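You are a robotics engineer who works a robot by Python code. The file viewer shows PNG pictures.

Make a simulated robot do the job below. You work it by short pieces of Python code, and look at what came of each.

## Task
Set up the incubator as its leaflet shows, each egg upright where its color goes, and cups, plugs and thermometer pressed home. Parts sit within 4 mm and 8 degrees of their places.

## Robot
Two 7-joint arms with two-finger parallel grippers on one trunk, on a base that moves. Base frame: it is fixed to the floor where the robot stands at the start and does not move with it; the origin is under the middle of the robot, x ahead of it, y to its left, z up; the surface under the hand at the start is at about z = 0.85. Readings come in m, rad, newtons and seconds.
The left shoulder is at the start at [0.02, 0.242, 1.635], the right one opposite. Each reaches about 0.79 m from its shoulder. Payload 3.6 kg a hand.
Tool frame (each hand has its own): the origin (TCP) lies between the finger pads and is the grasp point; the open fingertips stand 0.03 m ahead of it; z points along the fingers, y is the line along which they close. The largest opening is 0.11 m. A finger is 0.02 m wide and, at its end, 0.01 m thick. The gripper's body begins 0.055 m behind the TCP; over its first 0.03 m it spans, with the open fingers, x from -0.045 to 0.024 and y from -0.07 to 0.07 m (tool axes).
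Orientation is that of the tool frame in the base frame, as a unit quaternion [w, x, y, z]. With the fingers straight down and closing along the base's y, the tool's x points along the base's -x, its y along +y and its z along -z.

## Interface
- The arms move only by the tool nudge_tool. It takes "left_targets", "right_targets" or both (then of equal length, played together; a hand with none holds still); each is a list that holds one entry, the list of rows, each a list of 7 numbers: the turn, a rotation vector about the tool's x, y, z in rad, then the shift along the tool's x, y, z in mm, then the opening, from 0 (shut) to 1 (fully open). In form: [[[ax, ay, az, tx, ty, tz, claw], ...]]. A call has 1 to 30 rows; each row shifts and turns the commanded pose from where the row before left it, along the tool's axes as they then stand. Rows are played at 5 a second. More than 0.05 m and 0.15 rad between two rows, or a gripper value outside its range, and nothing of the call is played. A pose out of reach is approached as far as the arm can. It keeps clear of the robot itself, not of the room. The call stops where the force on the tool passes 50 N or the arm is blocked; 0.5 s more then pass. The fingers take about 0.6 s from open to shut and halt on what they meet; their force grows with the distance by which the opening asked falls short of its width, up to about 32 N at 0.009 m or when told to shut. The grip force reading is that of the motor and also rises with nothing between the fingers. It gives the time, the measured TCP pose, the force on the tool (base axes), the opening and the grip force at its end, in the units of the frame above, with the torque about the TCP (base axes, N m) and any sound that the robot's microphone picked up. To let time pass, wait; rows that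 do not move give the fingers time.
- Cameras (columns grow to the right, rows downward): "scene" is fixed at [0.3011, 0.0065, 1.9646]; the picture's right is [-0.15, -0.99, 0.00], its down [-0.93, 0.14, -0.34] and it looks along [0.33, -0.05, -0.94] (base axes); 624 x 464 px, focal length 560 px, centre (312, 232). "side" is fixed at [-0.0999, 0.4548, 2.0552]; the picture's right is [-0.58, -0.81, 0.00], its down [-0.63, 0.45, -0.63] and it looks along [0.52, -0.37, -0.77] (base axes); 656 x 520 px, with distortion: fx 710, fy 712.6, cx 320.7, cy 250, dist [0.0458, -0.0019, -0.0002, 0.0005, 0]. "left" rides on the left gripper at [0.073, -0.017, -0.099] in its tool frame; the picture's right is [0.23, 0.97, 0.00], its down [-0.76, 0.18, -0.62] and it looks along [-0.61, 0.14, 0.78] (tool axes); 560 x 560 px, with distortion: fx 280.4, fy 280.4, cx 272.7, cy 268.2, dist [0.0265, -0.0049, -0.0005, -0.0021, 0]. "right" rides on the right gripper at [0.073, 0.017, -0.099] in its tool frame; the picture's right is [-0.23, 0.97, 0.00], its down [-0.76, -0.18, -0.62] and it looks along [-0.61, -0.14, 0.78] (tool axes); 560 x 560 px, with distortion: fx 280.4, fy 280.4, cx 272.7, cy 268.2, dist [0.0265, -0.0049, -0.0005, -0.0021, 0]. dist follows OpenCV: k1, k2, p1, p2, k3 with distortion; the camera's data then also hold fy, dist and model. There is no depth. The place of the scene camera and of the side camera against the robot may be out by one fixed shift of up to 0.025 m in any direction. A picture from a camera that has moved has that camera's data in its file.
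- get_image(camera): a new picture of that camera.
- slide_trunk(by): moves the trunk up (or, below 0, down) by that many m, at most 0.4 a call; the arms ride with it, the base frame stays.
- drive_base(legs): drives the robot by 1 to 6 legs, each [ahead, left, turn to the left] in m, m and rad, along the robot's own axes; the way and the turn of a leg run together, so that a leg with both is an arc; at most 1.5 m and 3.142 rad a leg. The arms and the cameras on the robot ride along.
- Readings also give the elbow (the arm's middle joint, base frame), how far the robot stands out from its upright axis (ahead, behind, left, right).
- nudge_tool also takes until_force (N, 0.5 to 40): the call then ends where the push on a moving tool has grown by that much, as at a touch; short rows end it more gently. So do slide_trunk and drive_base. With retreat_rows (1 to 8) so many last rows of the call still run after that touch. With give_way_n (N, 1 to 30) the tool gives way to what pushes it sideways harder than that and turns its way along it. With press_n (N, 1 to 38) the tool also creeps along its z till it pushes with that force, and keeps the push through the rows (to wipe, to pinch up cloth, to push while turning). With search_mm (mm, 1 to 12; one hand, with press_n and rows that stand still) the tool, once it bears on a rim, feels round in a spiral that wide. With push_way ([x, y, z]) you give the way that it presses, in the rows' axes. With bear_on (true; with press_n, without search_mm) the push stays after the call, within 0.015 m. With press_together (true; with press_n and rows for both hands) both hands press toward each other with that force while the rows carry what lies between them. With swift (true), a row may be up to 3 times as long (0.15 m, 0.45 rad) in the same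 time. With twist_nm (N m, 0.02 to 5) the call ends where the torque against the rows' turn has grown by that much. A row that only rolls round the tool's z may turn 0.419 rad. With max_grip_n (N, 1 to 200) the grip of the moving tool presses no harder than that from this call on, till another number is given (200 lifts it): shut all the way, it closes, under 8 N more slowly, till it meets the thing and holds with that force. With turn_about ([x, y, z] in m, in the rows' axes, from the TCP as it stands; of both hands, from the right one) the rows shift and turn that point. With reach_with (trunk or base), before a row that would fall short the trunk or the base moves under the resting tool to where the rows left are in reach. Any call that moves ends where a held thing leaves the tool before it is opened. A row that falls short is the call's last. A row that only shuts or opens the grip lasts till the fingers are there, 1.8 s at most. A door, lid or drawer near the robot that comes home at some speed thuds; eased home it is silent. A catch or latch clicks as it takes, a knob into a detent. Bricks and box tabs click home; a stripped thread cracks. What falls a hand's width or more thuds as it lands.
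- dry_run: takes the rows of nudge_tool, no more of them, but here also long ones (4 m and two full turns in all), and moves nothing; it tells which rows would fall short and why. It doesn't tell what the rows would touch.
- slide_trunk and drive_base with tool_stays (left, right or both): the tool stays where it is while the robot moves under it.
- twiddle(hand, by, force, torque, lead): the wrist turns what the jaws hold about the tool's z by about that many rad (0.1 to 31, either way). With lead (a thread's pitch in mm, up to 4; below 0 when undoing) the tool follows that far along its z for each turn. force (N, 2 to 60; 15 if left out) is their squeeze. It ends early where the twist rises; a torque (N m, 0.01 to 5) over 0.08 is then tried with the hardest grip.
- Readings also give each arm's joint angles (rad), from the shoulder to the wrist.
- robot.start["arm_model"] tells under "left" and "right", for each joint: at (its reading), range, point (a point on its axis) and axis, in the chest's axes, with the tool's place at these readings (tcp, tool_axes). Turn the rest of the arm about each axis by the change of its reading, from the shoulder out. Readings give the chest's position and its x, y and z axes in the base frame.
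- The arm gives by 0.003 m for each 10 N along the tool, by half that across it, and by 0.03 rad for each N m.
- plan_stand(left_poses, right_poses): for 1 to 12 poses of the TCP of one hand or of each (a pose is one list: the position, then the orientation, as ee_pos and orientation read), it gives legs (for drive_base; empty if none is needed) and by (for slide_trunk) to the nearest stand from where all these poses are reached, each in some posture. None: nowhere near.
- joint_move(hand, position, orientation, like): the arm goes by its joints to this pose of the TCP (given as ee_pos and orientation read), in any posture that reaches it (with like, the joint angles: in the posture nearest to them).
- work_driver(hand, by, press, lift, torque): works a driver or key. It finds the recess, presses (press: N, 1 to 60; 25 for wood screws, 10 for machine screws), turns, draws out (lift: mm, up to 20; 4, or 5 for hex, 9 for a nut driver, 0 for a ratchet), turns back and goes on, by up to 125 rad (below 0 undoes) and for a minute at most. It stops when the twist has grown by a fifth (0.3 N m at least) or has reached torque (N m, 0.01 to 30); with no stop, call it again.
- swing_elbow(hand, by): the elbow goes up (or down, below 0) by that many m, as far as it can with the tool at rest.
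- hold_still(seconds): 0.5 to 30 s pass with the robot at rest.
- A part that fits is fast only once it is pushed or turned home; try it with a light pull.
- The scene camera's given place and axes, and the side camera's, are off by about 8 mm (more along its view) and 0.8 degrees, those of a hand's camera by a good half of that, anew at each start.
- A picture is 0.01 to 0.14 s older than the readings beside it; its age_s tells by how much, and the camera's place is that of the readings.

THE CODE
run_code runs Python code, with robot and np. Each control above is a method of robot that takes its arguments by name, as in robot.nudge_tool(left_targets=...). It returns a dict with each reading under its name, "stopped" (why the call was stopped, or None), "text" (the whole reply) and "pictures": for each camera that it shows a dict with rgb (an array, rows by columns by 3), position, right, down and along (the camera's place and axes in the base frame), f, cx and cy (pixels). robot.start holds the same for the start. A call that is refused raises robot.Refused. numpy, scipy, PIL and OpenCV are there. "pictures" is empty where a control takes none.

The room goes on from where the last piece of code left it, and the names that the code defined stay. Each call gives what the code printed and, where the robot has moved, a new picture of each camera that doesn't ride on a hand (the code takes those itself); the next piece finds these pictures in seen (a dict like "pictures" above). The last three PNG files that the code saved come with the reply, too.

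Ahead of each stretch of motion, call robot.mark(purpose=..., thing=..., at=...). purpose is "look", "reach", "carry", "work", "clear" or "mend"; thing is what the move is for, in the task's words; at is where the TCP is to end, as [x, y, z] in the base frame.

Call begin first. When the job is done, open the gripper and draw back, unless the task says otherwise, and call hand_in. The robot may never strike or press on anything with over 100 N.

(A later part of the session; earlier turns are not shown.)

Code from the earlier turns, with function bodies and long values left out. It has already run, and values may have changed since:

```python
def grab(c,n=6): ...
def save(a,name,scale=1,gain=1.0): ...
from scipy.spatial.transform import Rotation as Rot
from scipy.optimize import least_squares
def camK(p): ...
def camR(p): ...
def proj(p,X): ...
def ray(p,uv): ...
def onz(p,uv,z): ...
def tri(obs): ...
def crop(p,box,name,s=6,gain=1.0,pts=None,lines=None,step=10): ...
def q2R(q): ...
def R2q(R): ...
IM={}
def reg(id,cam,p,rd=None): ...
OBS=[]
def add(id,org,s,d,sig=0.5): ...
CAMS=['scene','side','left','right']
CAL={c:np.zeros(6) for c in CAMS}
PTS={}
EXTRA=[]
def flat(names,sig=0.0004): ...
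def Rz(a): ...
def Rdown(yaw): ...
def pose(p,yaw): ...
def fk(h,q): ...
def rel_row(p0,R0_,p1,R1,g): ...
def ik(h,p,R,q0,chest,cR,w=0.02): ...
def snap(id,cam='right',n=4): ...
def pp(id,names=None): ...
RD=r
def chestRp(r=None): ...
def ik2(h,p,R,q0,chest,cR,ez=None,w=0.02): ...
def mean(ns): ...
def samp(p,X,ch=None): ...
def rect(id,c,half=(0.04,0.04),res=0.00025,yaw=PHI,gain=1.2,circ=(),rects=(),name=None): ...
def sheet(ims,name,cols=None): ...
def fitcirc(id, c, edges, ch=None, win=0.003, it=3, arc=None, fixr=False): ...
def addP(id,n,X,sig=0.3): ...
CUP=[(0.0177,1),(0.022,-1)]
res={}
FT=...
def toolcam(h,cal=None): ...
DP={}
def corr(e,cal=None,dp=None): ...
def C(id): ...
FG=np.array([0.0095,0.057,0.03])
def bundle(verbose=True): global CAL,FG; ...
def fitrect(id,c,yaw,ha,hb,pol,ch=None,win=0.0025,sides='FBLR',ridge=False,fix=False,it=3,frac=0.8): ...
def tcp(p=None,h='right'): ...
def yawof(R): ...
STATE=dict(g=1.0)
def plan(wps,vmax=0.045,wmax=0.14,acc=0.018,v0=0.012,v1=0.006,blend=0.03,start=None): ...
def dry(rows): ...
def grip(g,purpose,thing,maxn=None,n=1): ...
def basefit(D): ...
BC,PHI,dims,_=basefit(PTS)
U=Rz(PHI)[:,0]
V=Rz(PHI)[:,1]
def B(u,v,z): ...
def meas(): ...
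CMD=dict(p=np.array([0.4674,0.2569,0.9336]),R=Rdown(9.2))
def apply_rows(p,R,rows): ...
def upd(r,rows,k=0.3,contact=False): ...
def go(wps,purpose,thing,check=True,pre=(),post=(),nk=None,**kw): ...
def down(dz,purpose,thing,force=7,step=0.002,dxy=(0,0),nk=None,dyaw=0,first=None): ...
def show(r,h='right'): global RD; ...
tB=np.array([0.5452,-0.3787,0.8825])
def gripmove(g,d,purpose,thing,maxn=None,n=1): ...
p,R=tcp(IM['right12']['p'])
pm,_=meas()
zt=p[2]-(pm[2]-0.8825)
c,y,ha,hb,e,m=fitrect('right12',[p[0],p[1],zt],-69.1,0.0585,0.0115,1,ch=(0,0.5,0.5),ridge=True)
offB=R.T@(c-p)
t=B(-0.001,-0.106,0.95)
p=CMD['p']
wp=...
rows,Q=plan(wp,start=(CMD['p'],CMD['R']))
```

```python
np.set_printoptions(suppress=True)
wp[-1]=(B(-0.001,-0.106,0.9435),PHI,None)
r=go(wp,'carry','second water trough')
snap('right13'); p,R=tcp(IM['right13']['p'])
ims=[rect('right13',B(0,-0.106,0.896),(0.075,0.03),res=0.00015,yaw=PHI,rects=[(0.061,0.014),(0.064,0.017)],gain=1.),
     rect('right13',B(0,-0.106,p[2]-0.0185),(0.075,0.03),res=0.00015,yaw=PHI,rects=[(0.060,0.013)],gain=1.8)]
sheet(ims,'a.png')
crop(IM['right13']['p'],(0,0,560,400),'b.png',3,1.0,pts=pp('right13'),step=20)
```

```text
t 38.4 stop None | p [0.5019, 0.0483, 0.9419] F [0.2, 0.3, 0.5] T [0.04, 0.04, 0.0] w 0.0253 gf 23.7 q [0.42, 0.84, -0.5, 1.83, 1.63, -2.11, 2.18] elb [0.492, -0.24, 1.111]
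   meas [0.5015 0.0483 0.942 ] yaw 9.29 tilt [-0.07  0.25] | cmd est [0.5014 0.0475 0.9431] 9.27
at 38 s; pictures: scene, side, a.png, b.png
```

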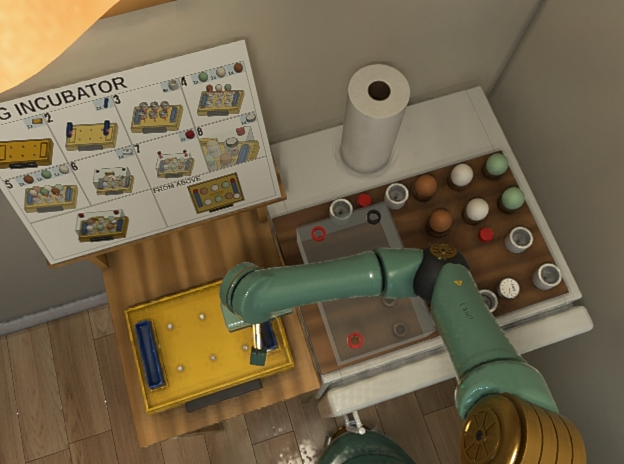

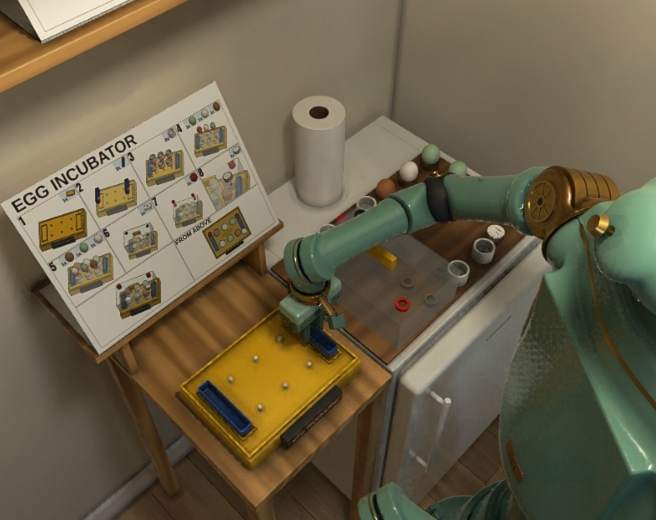

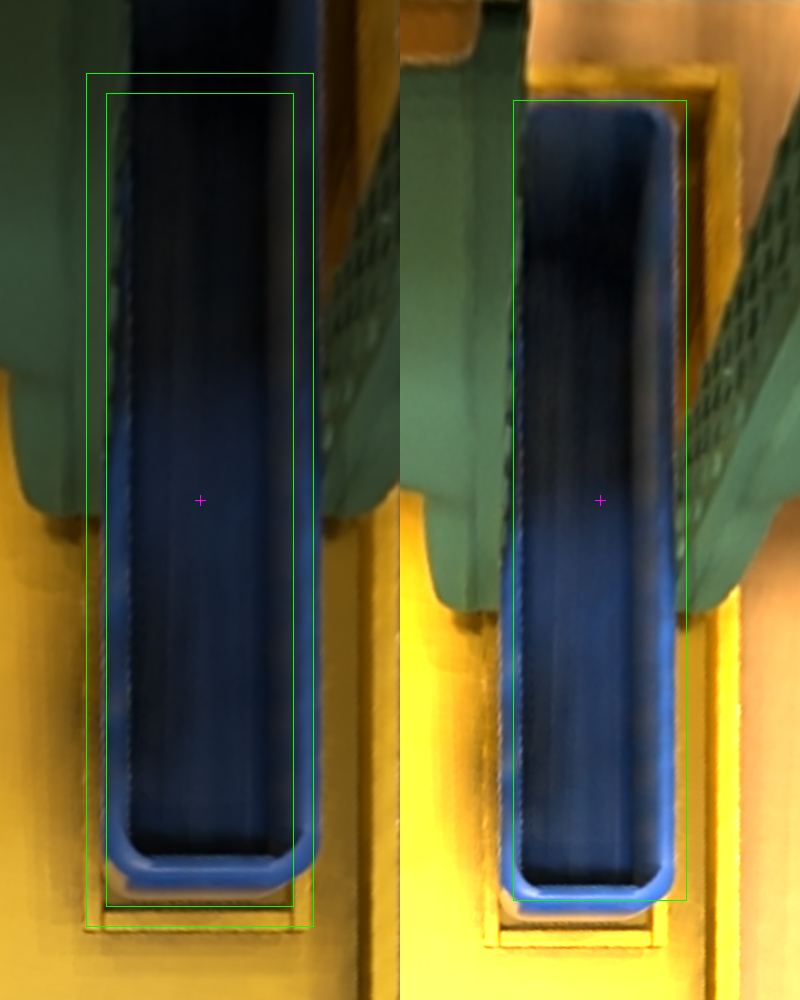

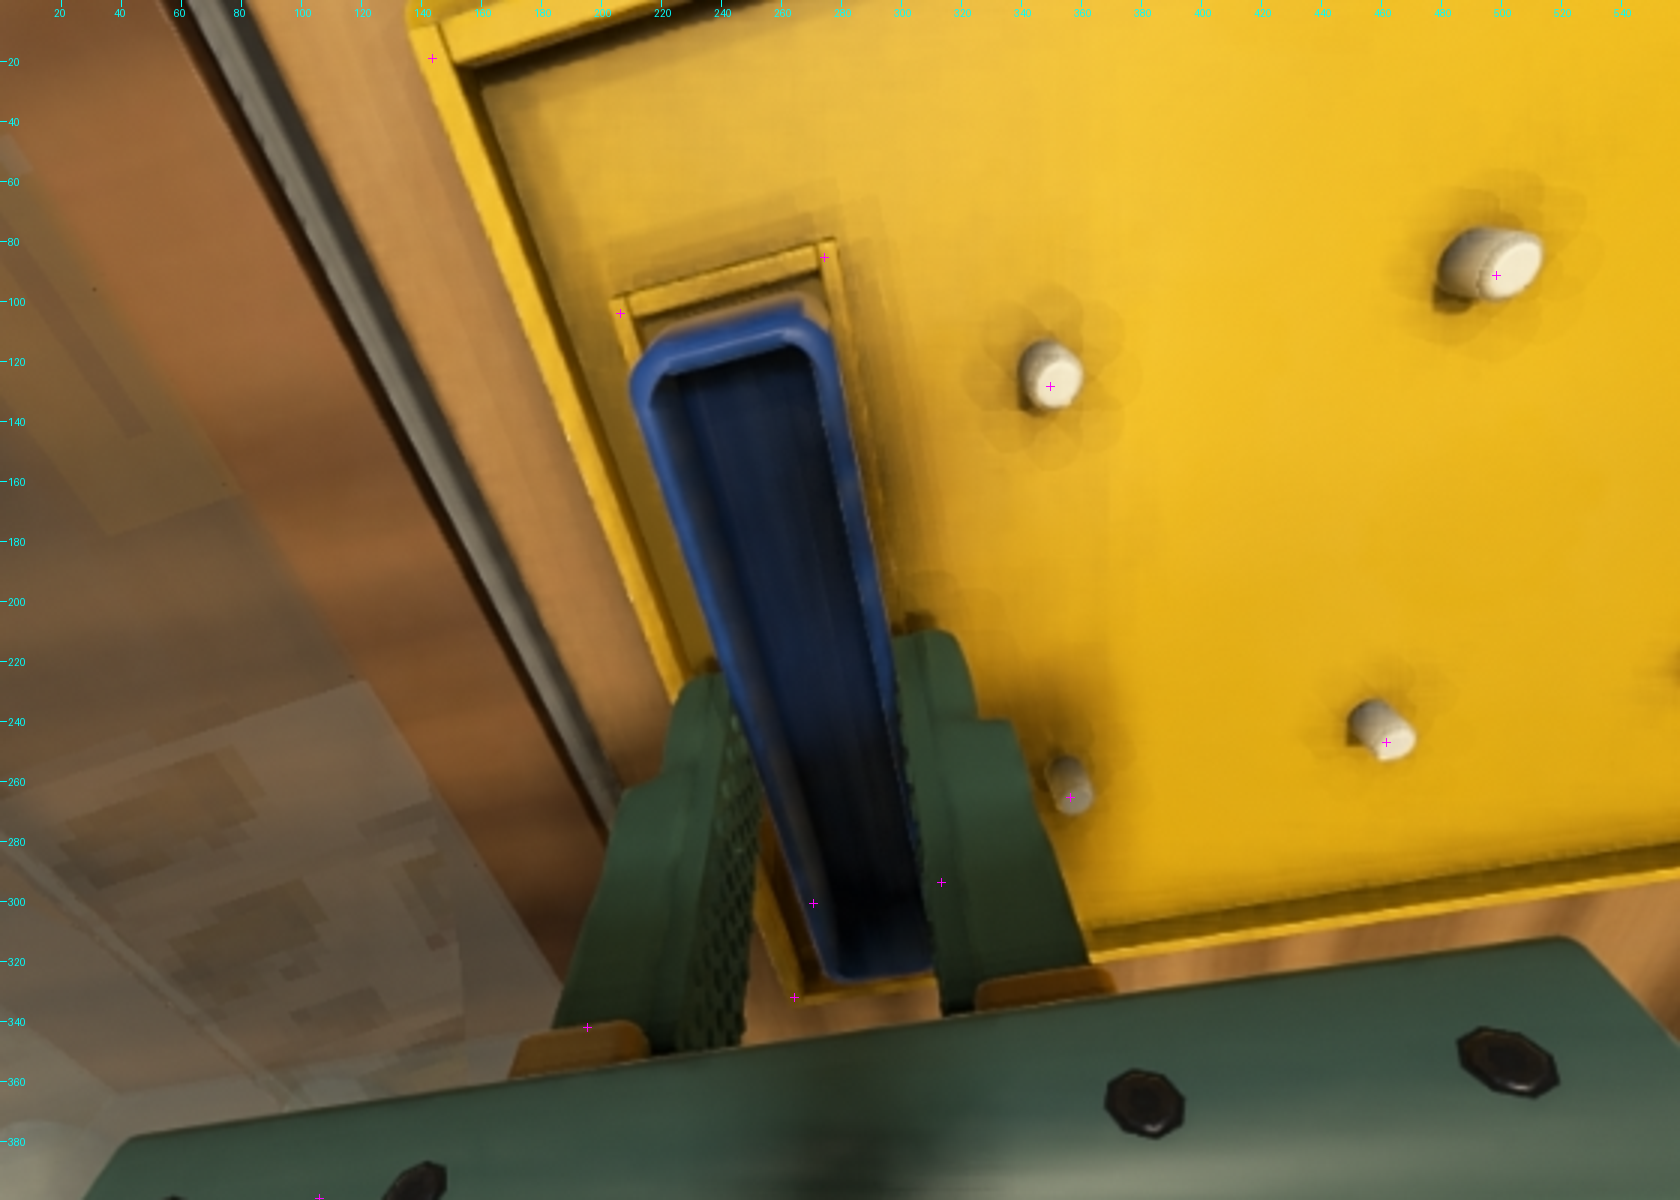

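```python
ims=[]
for id,zf in [('right7',.8965),('right8',.8965),('right9',.8965),('right10',.8965),('right13',.8965)]:
    p,R=tcp(IM[id]['p']); y=yawof(R)
    c=np.array([p[0],p[1],zf])+Rz(y)[:,0]*(-0.04)
    ims.append(rect(id,c,(0.03,0.02),res=0.0001,yaw=y,rects=[(0.02,0.014),(0.023,0.017)],gain=1.2)); print(id,p.round(4),round(y,2),np.degrees(R[:2,2]).round(2))
sheet(ims,'a.png')
add('right13',(0,0),3,dict(pFR=(1056,382),pFM=(1507,263),pBR=(1074,797),pBM=(1394,741)),0.4)
add('right13',(0,0),3,dict(fRFL=(828,248),fRFR=(621,307),rFR=(433,44),rBR=(798,1000)),0.7)
```

```text
right7 [0.4657 0.2568 0.9439] 8.98 [ 0.07 -0.3 ]
right8 [0.4664 0.2567 0.9399] 9.44 [-0.07  0.15]
right9 [0.467  0.2558 0.9385] 9.48 [0.02 0.07]
right10 [0.4672 0.2563 0.9362] 9.38 [0.34 0.09]
right13 [0.501  0.0484 0.9421] 9.29 [-0.12  0.27]
at 38 s; pictures: a.png
```

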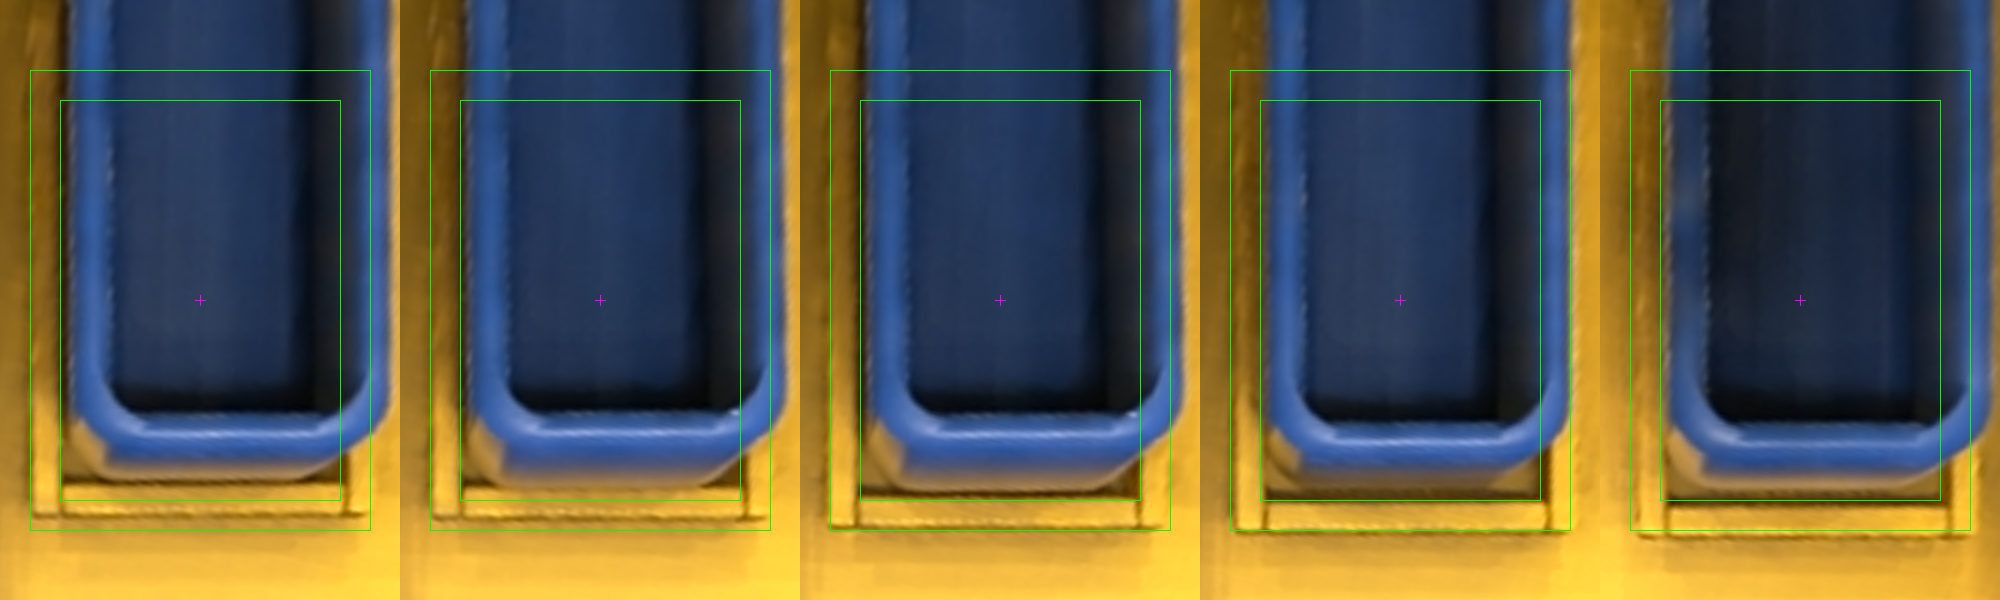

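```python
r=down(0.0125,'carry','second water trough',force=7,step=0.002,dxy=0.0002*U[:2]-0.0011*V[:2],first=[0.001])
snap('right14'); p,R=tcp(IM['right14']['p'])
sheet([crop(IM[i]['p'],(190,70,310,170),None,6,1.2) for i in ['right13','right14']]+[crop(IM[i]['p'],(230,270,350,345),None,6,2.5) for i in ['right13','right14']],'b.png',2)
```

```text
t 40.7 stop stopped in row 7 (right hand): the force on the tool changed by as much as was asked; the  | p [0.5017, 0.0461, 0.9326] F [0.1, -0.9, 1.1] T [-0.02, 0.04, 0.02] w 0.0253 gf 23.6 q [0.4, 0.83, -0.5, 1.82, 1.6, -2.08, 2.15] elb [0.493, -0.245, 1.106]
   meas [0.5012 0.0465 0.9332] yaw 9.35 tilt [-0.1   0.21] | cmd est [0.5018 0.0464 0.9332] 9.27
at 41 s; pictures: scene, side, b.png
```

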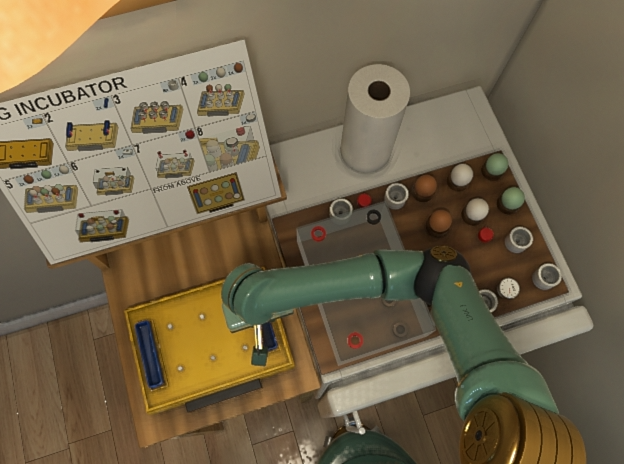

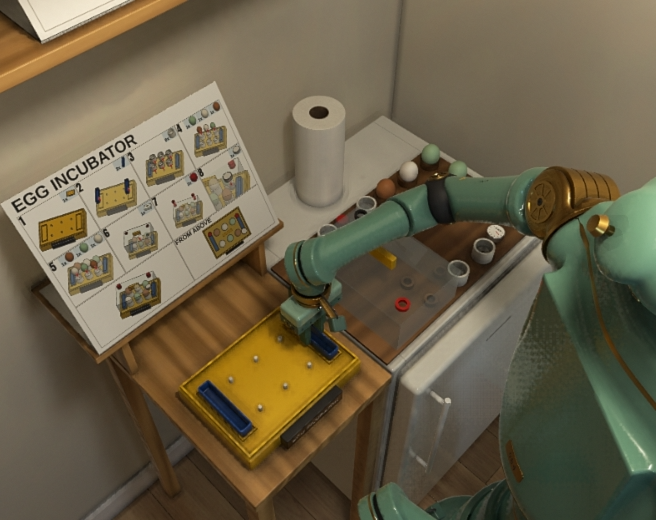

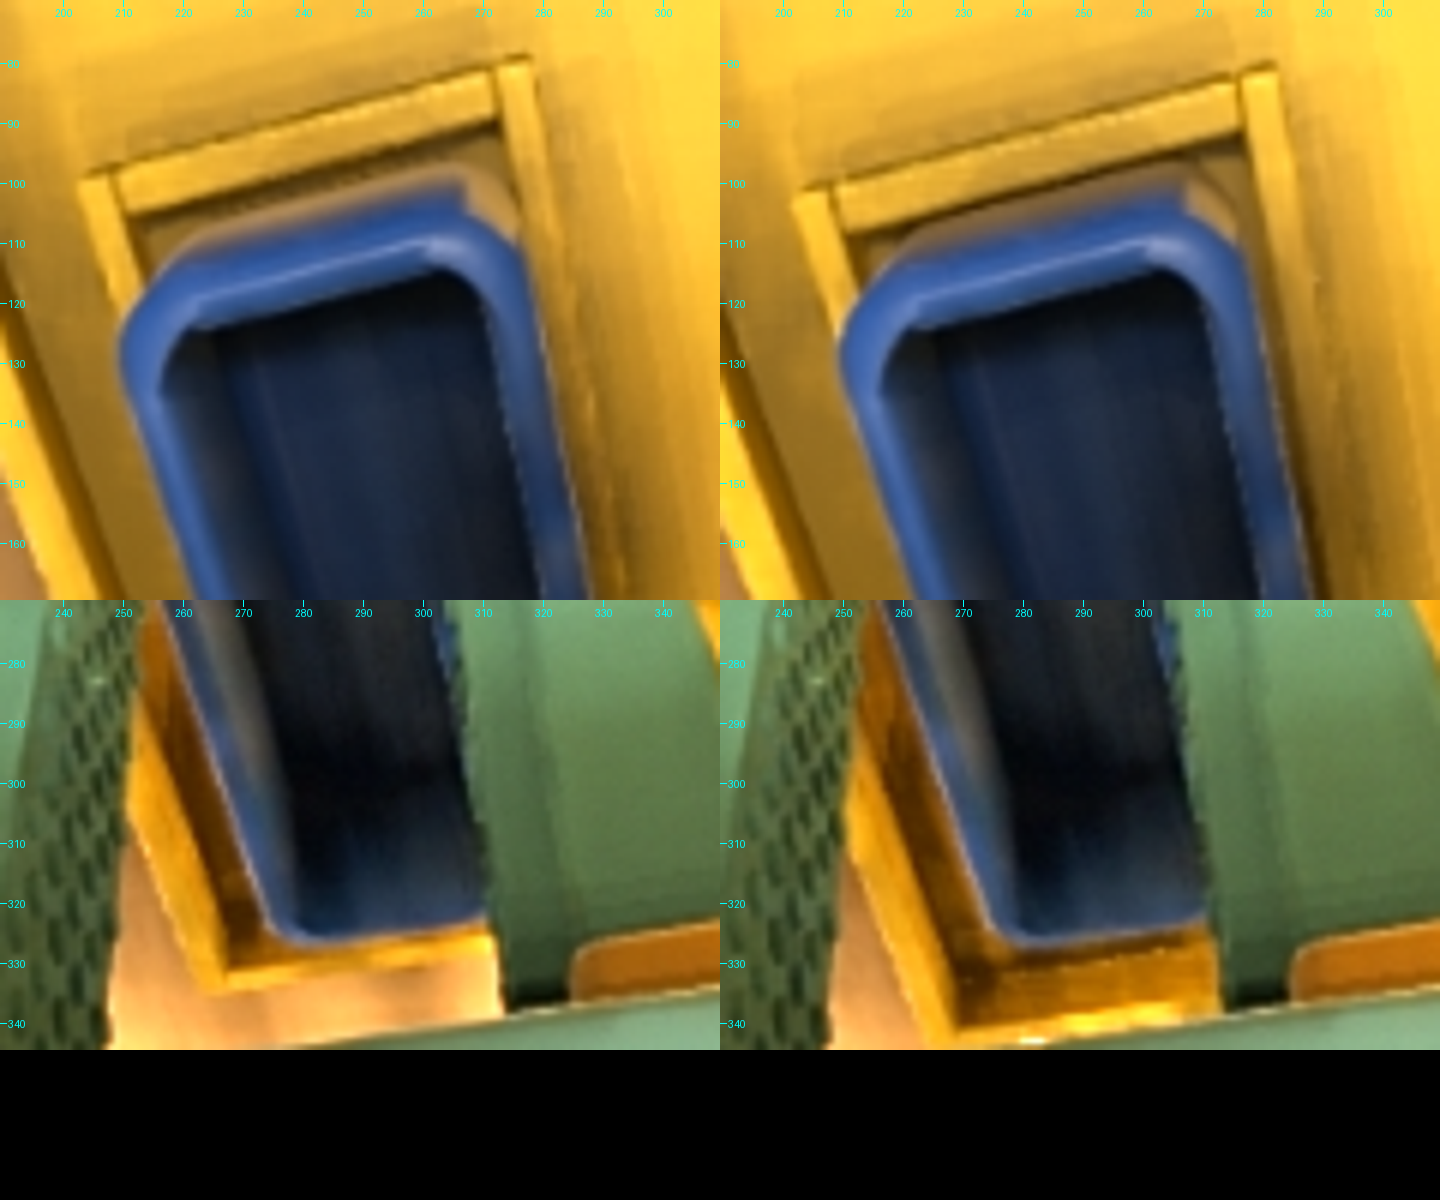

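```python
r=grip(0.040,'clear','second water trough')
import inspect
PSIG=[.0005]*3+[.0015]*3
def bundle(verbose=True):
    global CAL,FG
    cnt={}
    for o in OBS: cnt[o[1]]=cnt.get(o[1],0)+1
    names=sorted(n for n in cnt if cnt[n]>=2); idx={n:i for i,n in enumerate(names)}
    G={}
    for o in OBS:
        if o[1] in idx: G.setdefault(o[0],[]).append(o)
    G={k:(np.array([idx[o[1]] for o in v]),np.array([o[2] for o in v]),np.array([o[3] for o in v]),[o[1] for o in v]) for k,v in G.items()}
    hid=[k for k in G if IM[k]['cam'] in('left','right')]
    x0=[CAL[c] for c in CAMS]+[CAL['common'],FG]+[DP.get(k,np.zeros(6)) for k in hid]
    for n in names: x0.append(PTS[n] if n in PTS else tri([(C(o[0]),o[2]) for o in OBS if o[1]==n])[0])
    x0=np.concatenate(x0); n0=30+6*len(hid)
    def un(x):
        cal={c:x[6*i:6*i+6] for i,c in enumerate(CAMS)}; cal['common']=x[24:27]
        return cal,x[27:30],{k:x[30+6*i:36+6*i] for i,k in enumerate(hid)},x[n0:].reshape(-1,3)
    def f(x):
        cal,fg,dp,P=un(x); r=[]
        for k,(ii,uv,sg,_) in G.items():
            r.append(((proj(corr(IM[k],cal,dp.get(k)),P[ii])-uv)/sg[:,None]).ravel())
        for c in CAMS:
            k=1 if c in('scene','side') else 0.55
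            r.append(cal[c]/(k*np.array([.005,.005,.008,.009,.009,.009])))
        r.append(cal['common']/0.012)
        for k in hid: r.append(dp[k]/np.array(PSIG))
        T=np.array([[sx*fg[0],sy*fg[1],fg[2]] for sy in(-1,1) for sx in(1,-1)])
        for h in FT: r.append((proj(toolcam(h,cal),T)-FT[h]).ravel()/0.8)
        r.append((fg-[0.0095,0.057,0.03])/[0.001,0.002,0.0015])
        D={n:P[i] for n,i in idx.items()}
        for g in EXTRA: r.append(np.ravel(g(cal,D)))
        return np.concatenate(r)
    s=least_squares(f,x0,loss='soft_l1',f_scale=2.0,x_scale=0.01,max_nfev=10)
    cal,FG,dp,P=un(s.x); CAL=cal; DP.update(dp)
    for n,i in idx.items(): PTS[n]=P[i].copy()
    sd=np.sqrt(np.diag(np.linalg.inv(s.jac.T@s.jac)))
    if verbose:
        print('cost',s.cost,len(s.fun),'FG',FG)
        for i,c in enumerate(CAMS): print(c,np.round(cal[c][:3]*1000,1),np.round(np.degrees(cal[c][3:]),2),'sd',np.round(sd[6*i:6*i+3]*1000,1),np.round(np.degrees(sd[6*i+3:6*i+6]),2))
        for k,(ii,uv,sg,nn) in G.items():
            e=proj(C(k),P[ii])-uv
            print(k,'rms',np.round(np.sqrt((e**2).mean()),2),[(n,np.round(x,1).tolist()) for n,x in zip(nn,e) if np.abs(x).max()>1.3], np.round(dp[k]*1000,1) if k in dp else '')
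# extra views of cups and plugs from the grasp pictures
ims=[]
for id,n,ed,ch in [('right11','c4',CUP,None),('right12','c4',CUP,None),('right11','c3',CUP,None),('right11','g1',[(0.0135,-1)],(1,0,0)),('right11','ring3',[(0.0086,1),(0.0137,-1)],None),('right4','g1',[(0.0135,-1)],(1,0,0)),('right11','c2',CUP,None),('right11','th',[(0.019,-1)],None)]:
    try:
        c,rs,e,m=fitcirc(id,PTS[n],ed,ch=ch); print(id,n,((c-PTS[n])*1000).round(1),(rs*1000).round(2),round(e,2),m); res[(id,n)]=c
        ims.append(rect(id,c,(0.03,0.03),circ=rs,gain=1))
    except Exception as ex: print(id,n,ex)
sheet(ims,'a.png',4)
crop(IM['right11']['p'],(0,0,560,400),'b.png',3,1.3,pts=pp('right11'),step=20)
```

```text
t 41.3 stop None | p [0.5017, 0.0458, 0.9326] F [-1.0, -0.7, -1.4] T [0.02, 0.04, 0.0] w 0.0397 gf 0.1 q [0.4, 0.84, -0.5, 1.82, 1.6, -2.07, 2.14] elb [0.491, -0.243, 1.11]
   right_mean force : [0.38, -0.05, 0.59]
right11 c4 [0.4 1.5 0. ] [16.27 23.41] 0.64 99
right12 c4 [ 0.6 -3.2  0. ] [15.81 23.58] 0.49 102
right11 c3 [ 0.6 -1.3  0. ] [14.75 21.86] 0.61 96
right11 g1 [-0.1  0.4  0. ] [14.01] 0.26 43
right11 ring3 too many indices for array: array is 1-dimensional, but 2 were indexed
right4 g1 [ 0.7 -1.   0. ] [14.42] 0.11 51
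right11 c2 [-0.3  0.6  0. ] [18.34 22.53] 0.05 124
right11 th [-0.3  1.5  0. ] [19.21] 0.11 33
at 41 s; pictures: scene, side, a.png, b.png
```

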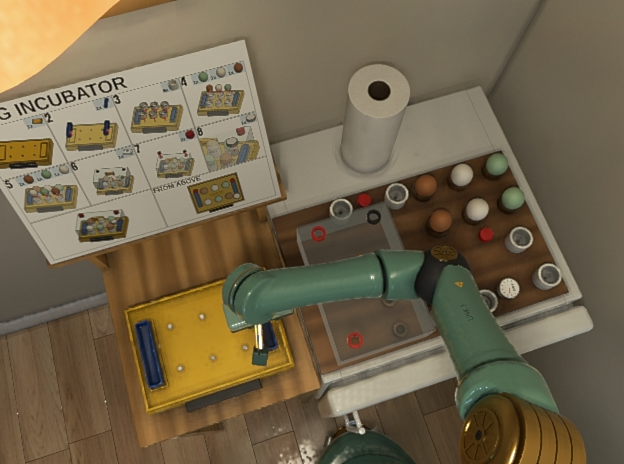

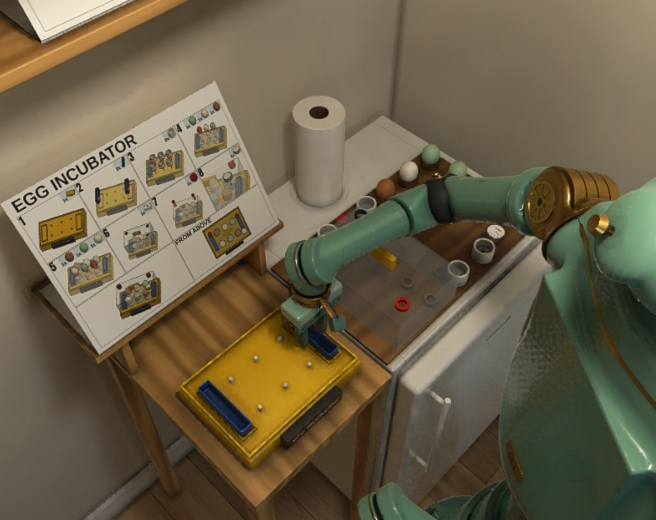

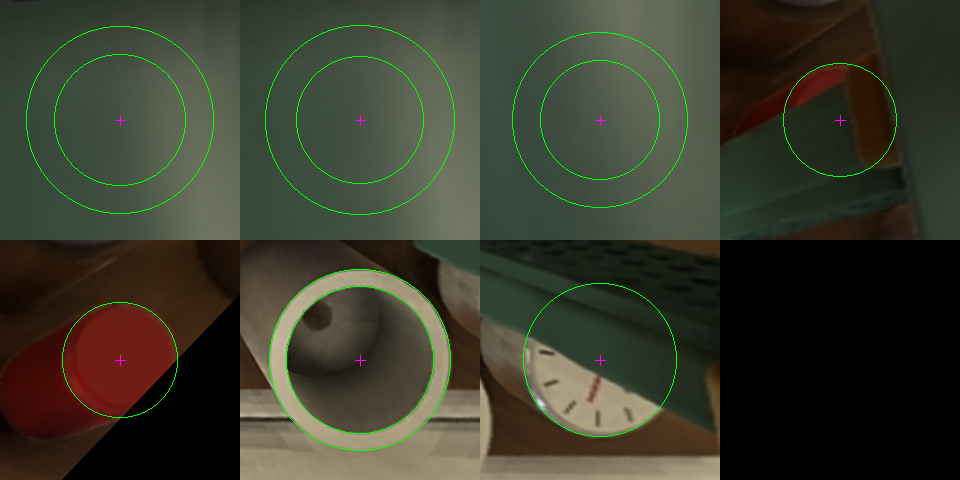

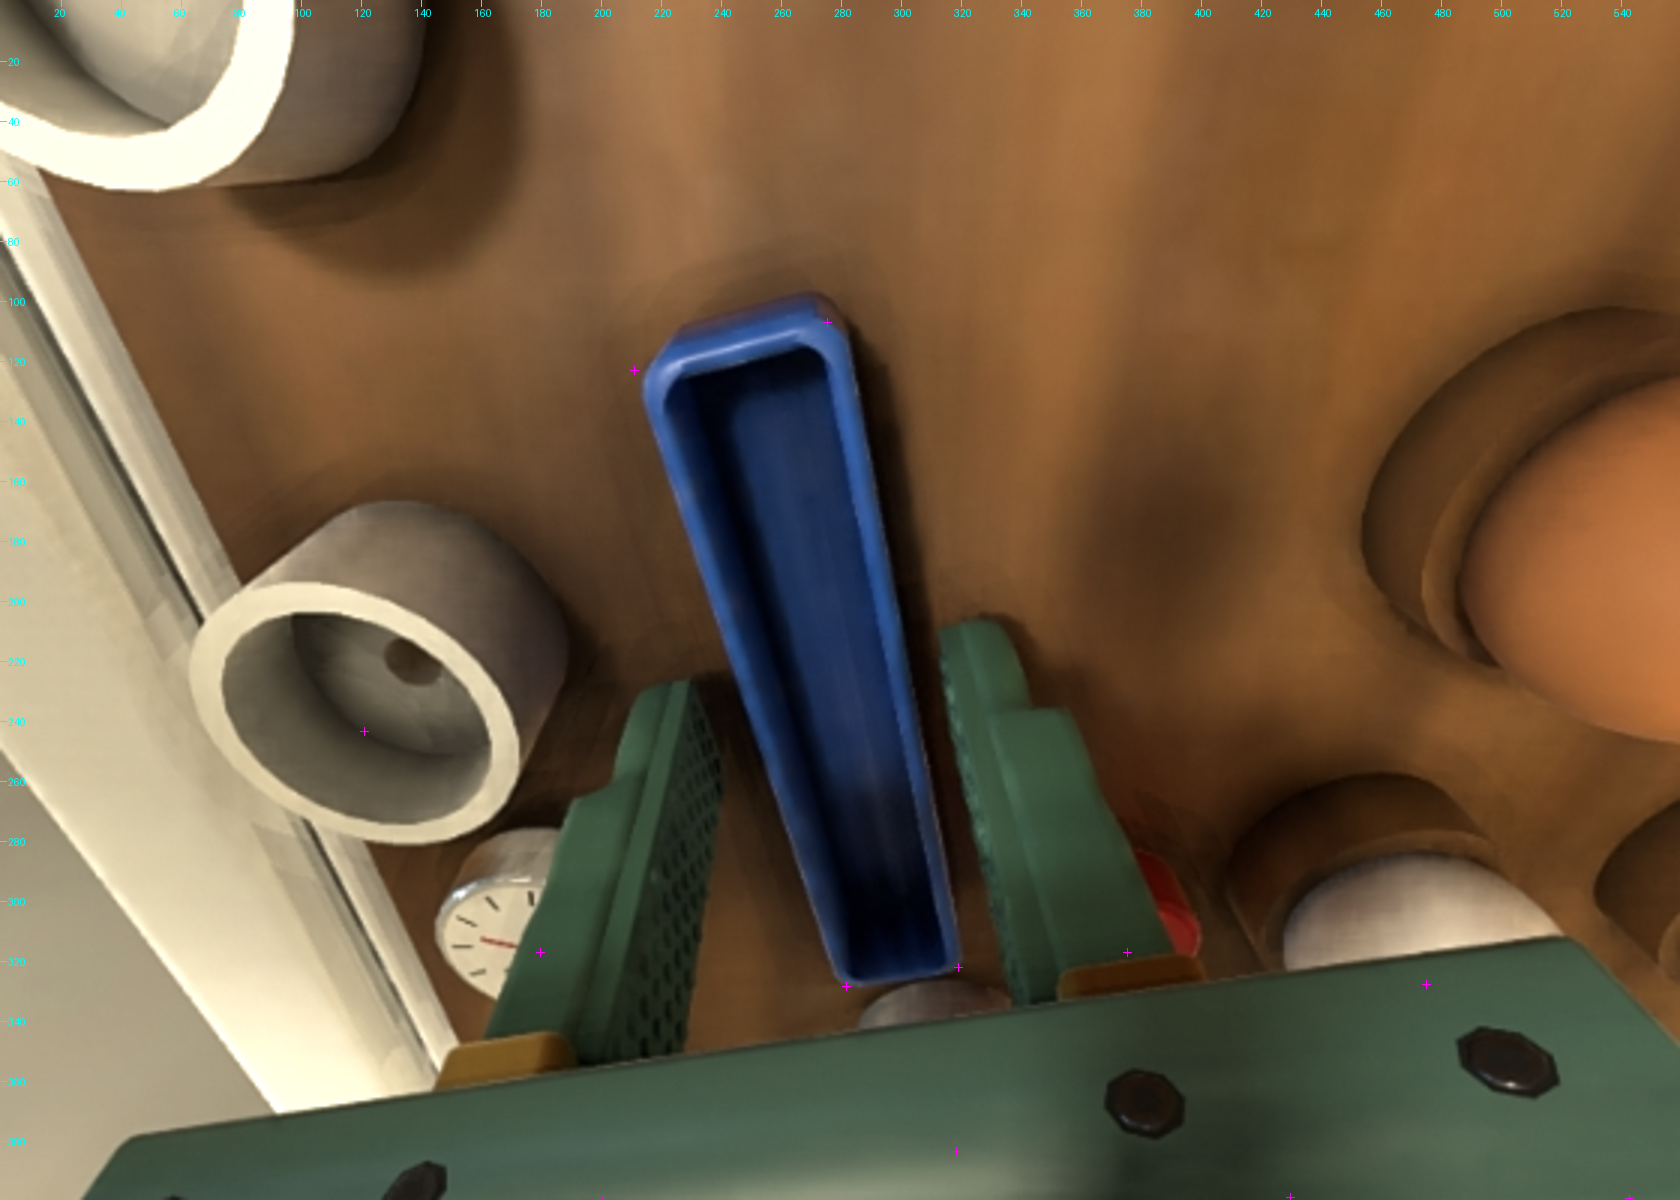

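```python
addP('right11','c2',res[('right11','c2')],0.25)
bundle()
BC,PHI,dims,_=basefit(PTS); U=Rz(PHI)[:,0]; V=Rz(PHI)[:,1]; print(BC,PHI,dims)
for n in ['c1','c2','c3','c4','c5','c6','g1','g2','th','pBL','pFR','fLBL','rBL','Lt_fl','Lt_fr','Lb_fl','Lbk','h_fl']: print(n,PTS[n].round(4),end='; ')
print('towel',tri([(C('scene0'),(378.5,90)),(C('side0'),(318.5,112.5)),(C('right2'),(979/3-.5,994/3-.5))]))
c6=PTS['c6']; p=CMD['p']
wp=[([p[0],p[1],1.0],None,0.044),([0.6,-0.06,1.02],-3,0.053),([c6[0],c6[1],1.01],-10,0.053),([c6[0],c6[1],0.985],-10,0.053)]
r=go(wp,'reach','first egg cup')
snap('right15')
c,rs,e,m=fitcirc('right15',c6,CUP); print(c,rs,e,m)
crop(IM['right15']['p'],(100,60,460,380),'a.png',4,1.2,pts=pp('right15'),step=20)
```

```text
cost 76.93026412153517 627 FG [0.00958618 0.0568389  0.02959516]
scene [ 5.1 -3.6  9.3] [-0.89  0.77 -0.14] sd [4.2 4.3 6.2] [0.2  0.15 0.07]
side [-2.   4.1 -9.2] [-0.06  0.1   0.45] sd [4.1 4.4 6.1] [0.15 0.14 0.09]
left [0.  2.1 1.3] [-0.16 -0.06  0.23] sd [0.5 0.9 1.5] [0.15 0.14 0.1 ]
right [-1.  -2.1  0.9] [ 0.1   0.1  -0.25] sd [0.3 0.9 1.4] [0.1  0.09 0.07]
scene0 rms 0.29 [] 
side0 rms 0.27 [] 
left0 rms 0.3 [] [-0.2 -0.2  0.1  0.1 -0.3  0.2]
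right0 rms 0.23 [] [ 0.1 -0.3 -0.2  1.4 -0.   0.5]
right1 rms 0.32 [] [ 0.2  0.3 -0.6 -0.2  0.5  0.4]
side1 rms 0.35 [('h_fl', [-0.3, 1.3])] 
right2 rms 0.13 [] [-0.  -0.3  0.5  0.   1.1 -0.5]
right3 rms 0.04 [] [ 0.2  0.3 -0.3 -0.5  0.   0.1]
scene3 rms 0.14 [] 
side3 rms 0.17 [] 
right6 rms 0.62 [('fRBL', [-1.7, 0.2])] [ 0.1 -0.2 -0.2 -0.8 -0.2 -1.1]
right13 rms 0.3 [] [-0.2  0.3  0.8  0.  -0.5  0.3]
right11 rms 0.01 [] [ 0.1  0.1  0.1 -0.2  0.1 -0.1]
[0.48516551 0.15207262] 9.232419167907214 [array([0.03991436, 0.06098463]), array([0.06268074, 0.12138944]), array([0.06289291, 0.09042858]), array([0.09347206, 0.1332042 ])]
c1 [ 0.4622 -0.295   0.8912]; c2 [ 0.4741 -0.3798  0.8912]; c3 [ 0.5062 -0.517   0.8912]; c4 [ 0.5885 -0.4824  0.8911]; c5 [ 0.7184 -0.2559  0.8912]; c6 [ 0.7011 -0.1369  0.8911]; g1 [ 0.6085 -0.4182  0.8836]; g2 [ 0.7172 -0.1878  0.8835]; th [ 0.4938 -0.435   0.8829]; pBL [0.5147 0.2187 0.9005]; pFR [0.4556 0.0855 0.9008]; fLBL [0.5276 0.282  0.8959]; rBL [0.5561 0.2986 0.8981]; Lt_fl [ 0.6549 -0.0396  0.9482]; Lt_fr [ 0.6837 -0.2173  0.9481]; Lb_fl [ 0.6554 -0.0404  0.8604]; Lbk [ 0.653  -0.1868  0.9568]; h_fl [ 0.5753 -0.1376  0.9776]; towel (array([ 0.84476527, -0.21809312,  1.08062644]), [array([0. , 0.3]), array([-0.2, -0.3]), array([-0.1, -0.1])])
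t 43.9 stop None | p [0.7008, -0.1369, 0.9832] F [0.4, -0.6, 1.3] T [0.0, 0.01, 0.0] w 0.0532 gf 0.2 q [-0.16, 1.27, 0.13, 1.5, 1.82, -1.75, 1.69] elb [0.516, -0.357, 1.213]
   meas [ 0.7011 -0.1373  0.9833] yaw -9.78 tilt [0.23 0.11] | cmd est [ 0.7011 -0.137   0.9845] -9.93
[ 0.70190718 -0.13744283  0.89112836] [0.01837505 0.02264074] 0.05952328902070897 127
at 44 s; pictures: scene, side, a.png
```

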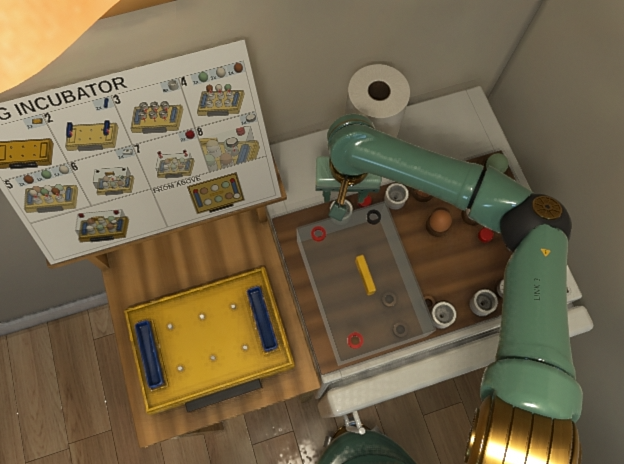

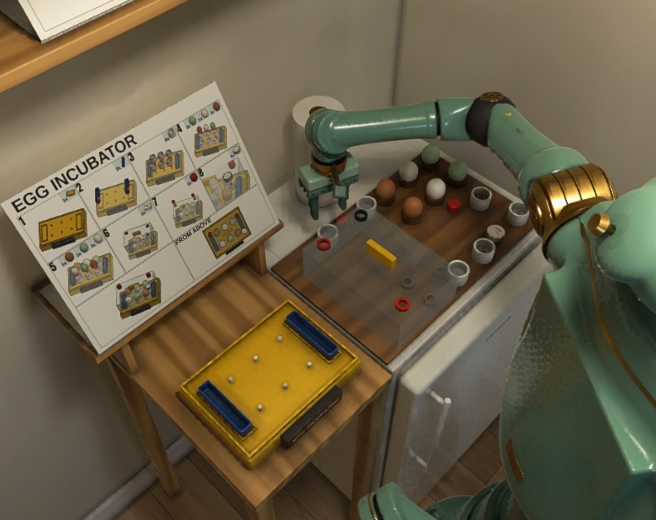

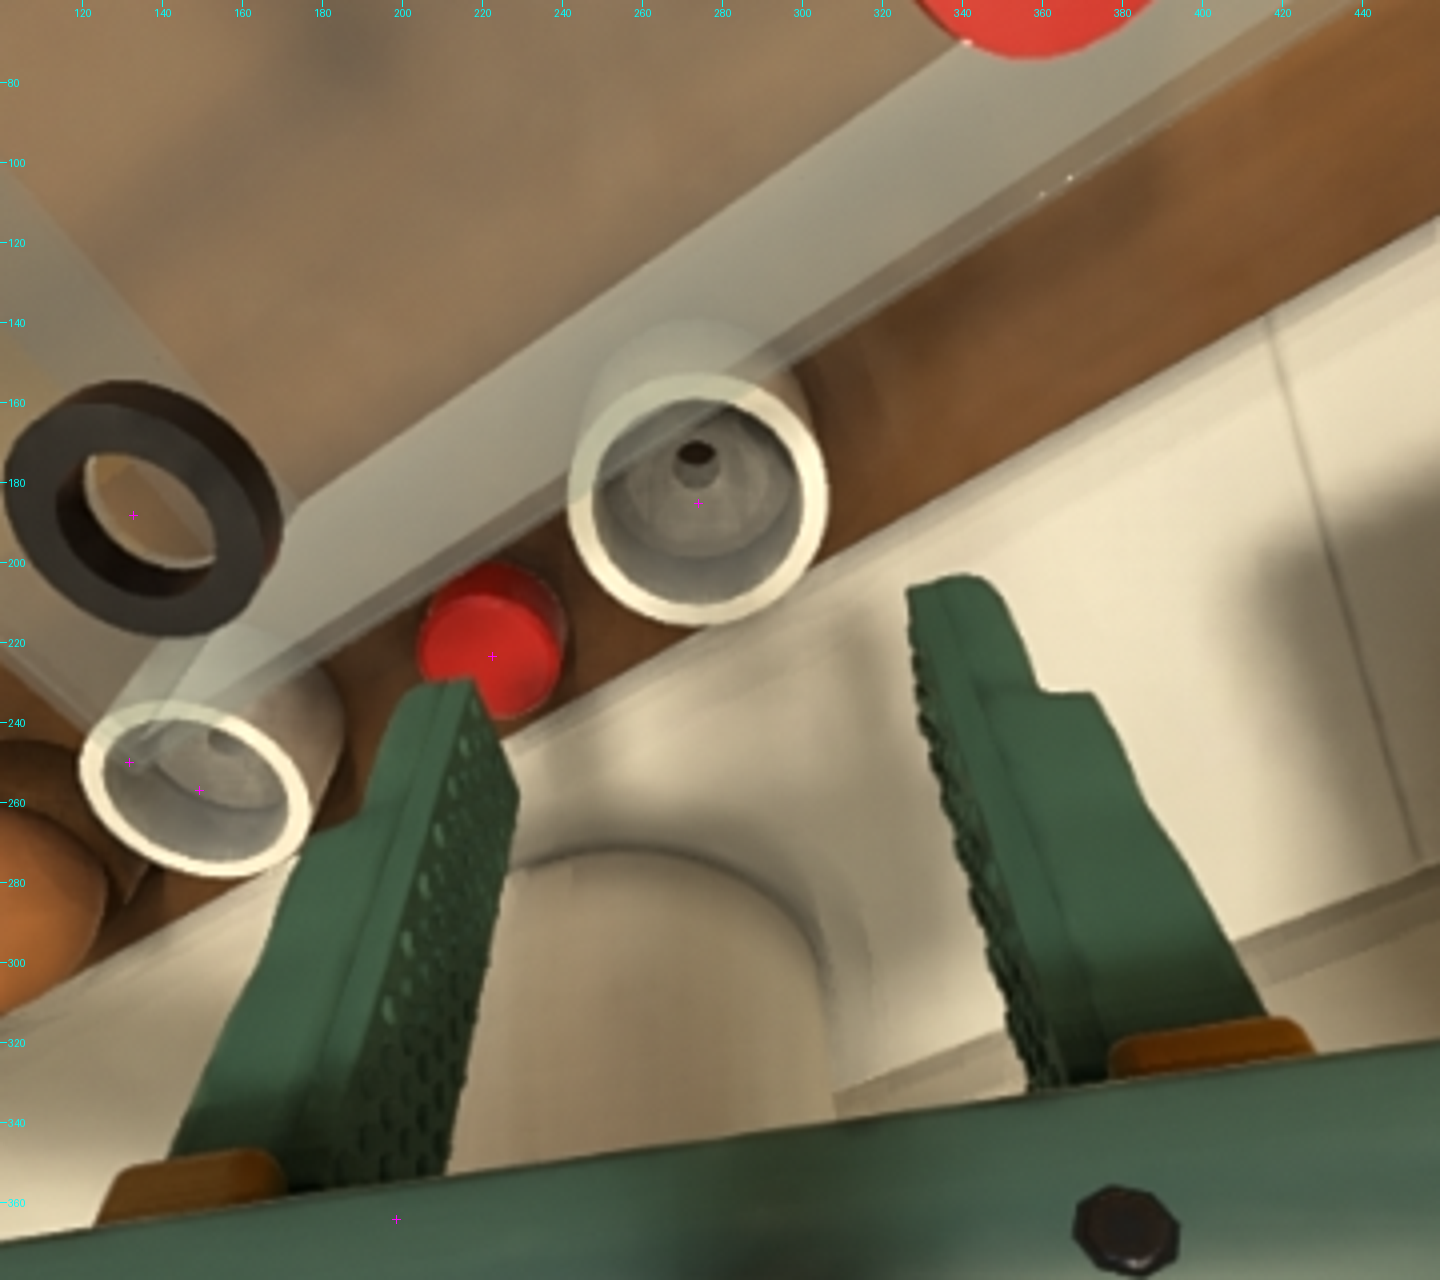

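```python
CUP=[(0.01825,1),(0.0225,-1)]
p,R=tcp(IM['right15']['p']); d=c-p; d=d-R[:,2]*(d@R[:,2]); print('lateral',d*1000)
t=CMD['p'].copy(); t[:2]+=0.7*(c-p)[:2]; t[2]=0.9085
r=go([(t,-10,0.053)],'reach','first egg cup',v0=0.01,v1=0.004,acc=0.008)
snap('right16'); p,R=tcp(IM['right16']['p']); pm,_=meas()
c,rs,e,m=fitcirc('right16',[p[0],p[1],0.8912+p[2]-pm[2]],CUP); print('in hand',R.T@(c-p)*1000,rs,e,m)
crop(IM['right16']['p'],(100,100,460,400),'a.png',3,1.4,step=20)
```

```text
lateral [ 0.18553161 -0.03492986  0.00064438]
t 45.4 stop None | p [0.7014, -0.1376, 0.9075] F [-0.1, 0.3, -0.5] T [-0.02, 0.01, -0.02] w 0.0532 gf 0.1 q [-0.01, 1.11, -0.03, 1.34, 1.63, -1.64, 1.56] elb [0.501, -0.34, 1.168]
   meas [ 0.7013 -0.1378  0.9076] yaw -9.82 tilt [0.11 0.04] | cmd est [ 0.7014 -0.1372  0.9082] -9.95
in hand [-1.73110097  1.25739521 16.35587218] [0.01670722 0.02037728] 0.8580360199171091 73
at 45 s; pictures: scene, side, a.png
```

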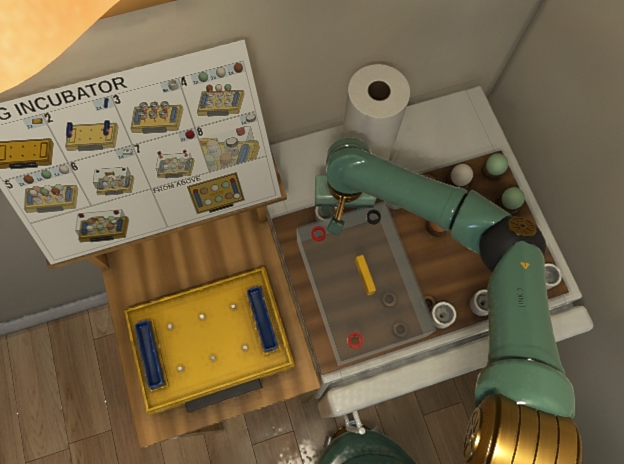

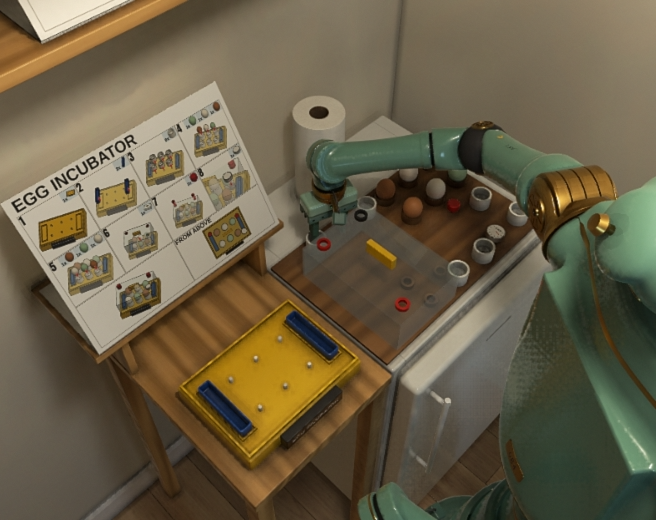

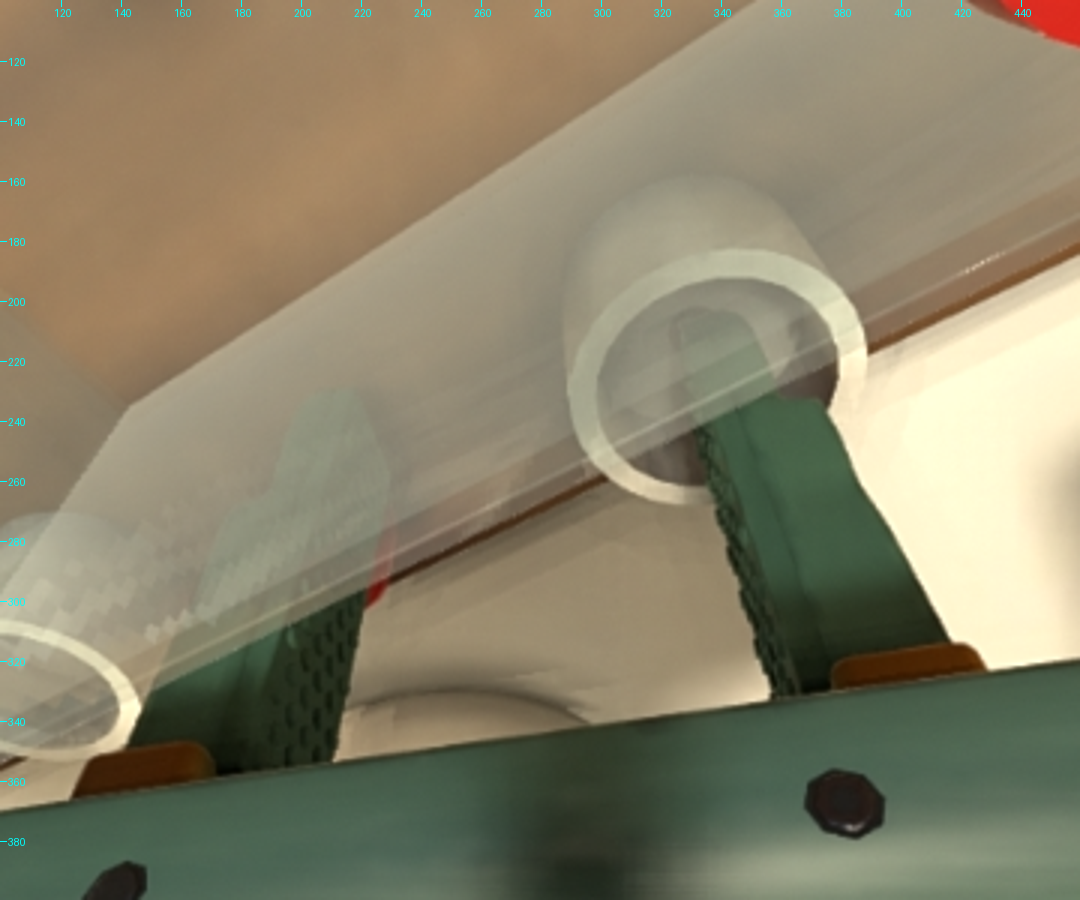

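```python
snap('right16'); snap('scene16','scene',8); snap('side16','side',8)
crop(IM['right16']['p'],(0,0,560,400),'a.png',3,1.3,pts=pp('right16'),step=20)
sheet([crop(IM[i]['p'],(285,170,425,260),None,6,1.5,pts=pp(i)) for i in ['scene3','scene16']]+[crop(IM[i]['p'],(280,180,420,270),None,6,1.5,pts=pp(i)) for i in ['side3','side16']],'b.png',2)
print(onz(C('right16'),[(339,224)],0.8912), r['text'])
```

```text
[[ 0.70034286 -0.10581988  0.8912    ]] t: 45.4
left_ee_pos: [0.1326, 0.1752, 0.8261]
left_orientation: [0.0, -0.517, 0.856, -0.001]
left_contact_force: [1.0, 0.3, 0.5]
left_wrist_torque: [0.01, -0.03, 0.0]
left_grip_width: 0.1097
left_grip_force: 0.0
left_joint angles: [0.216, -0.009, -0.644, 1.588, 0.822, -2.129, 1.386]
left_elbow: [-0.1274, 0.0499, 1.0018]
right_ee_pos: [0.7014, -0.1376, 0.9075]
right_orientation: [0.001, 0.085, 0.996, 0.001]
right_contact_force: [-0.1, 0.3, -0.5]
right_wrist_torque: [-0.02, 0.01, -0.02]
right_grip_width: 0.0532
right_grip_force: 0.1
right_joint angles: [-0.01, 1.108, -0.026, 1.344, 1.63, -1.644, 1.56]
right_elbow: [0.5014, -0.3401, 1.1676]
right joints allow a turn about the tool's z of: [1.396, -4.538]
trunk travel left (down, up): [-0.421, 0.342]
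robot x, y, heading: [0.0125, -0.1523, 1.087]
stands out: [0.396, 0.303, 0.305, 0.655]
chest position: [0.025, -0.1339, 1.3085]
chest axes: [[0.4624, 0.8845, -0.0611], [-0.8862, 0.4633, 0.0003], [0.0285, 0.054, 0.9981]]
at 45 s; pictures: a.png, b.png
```

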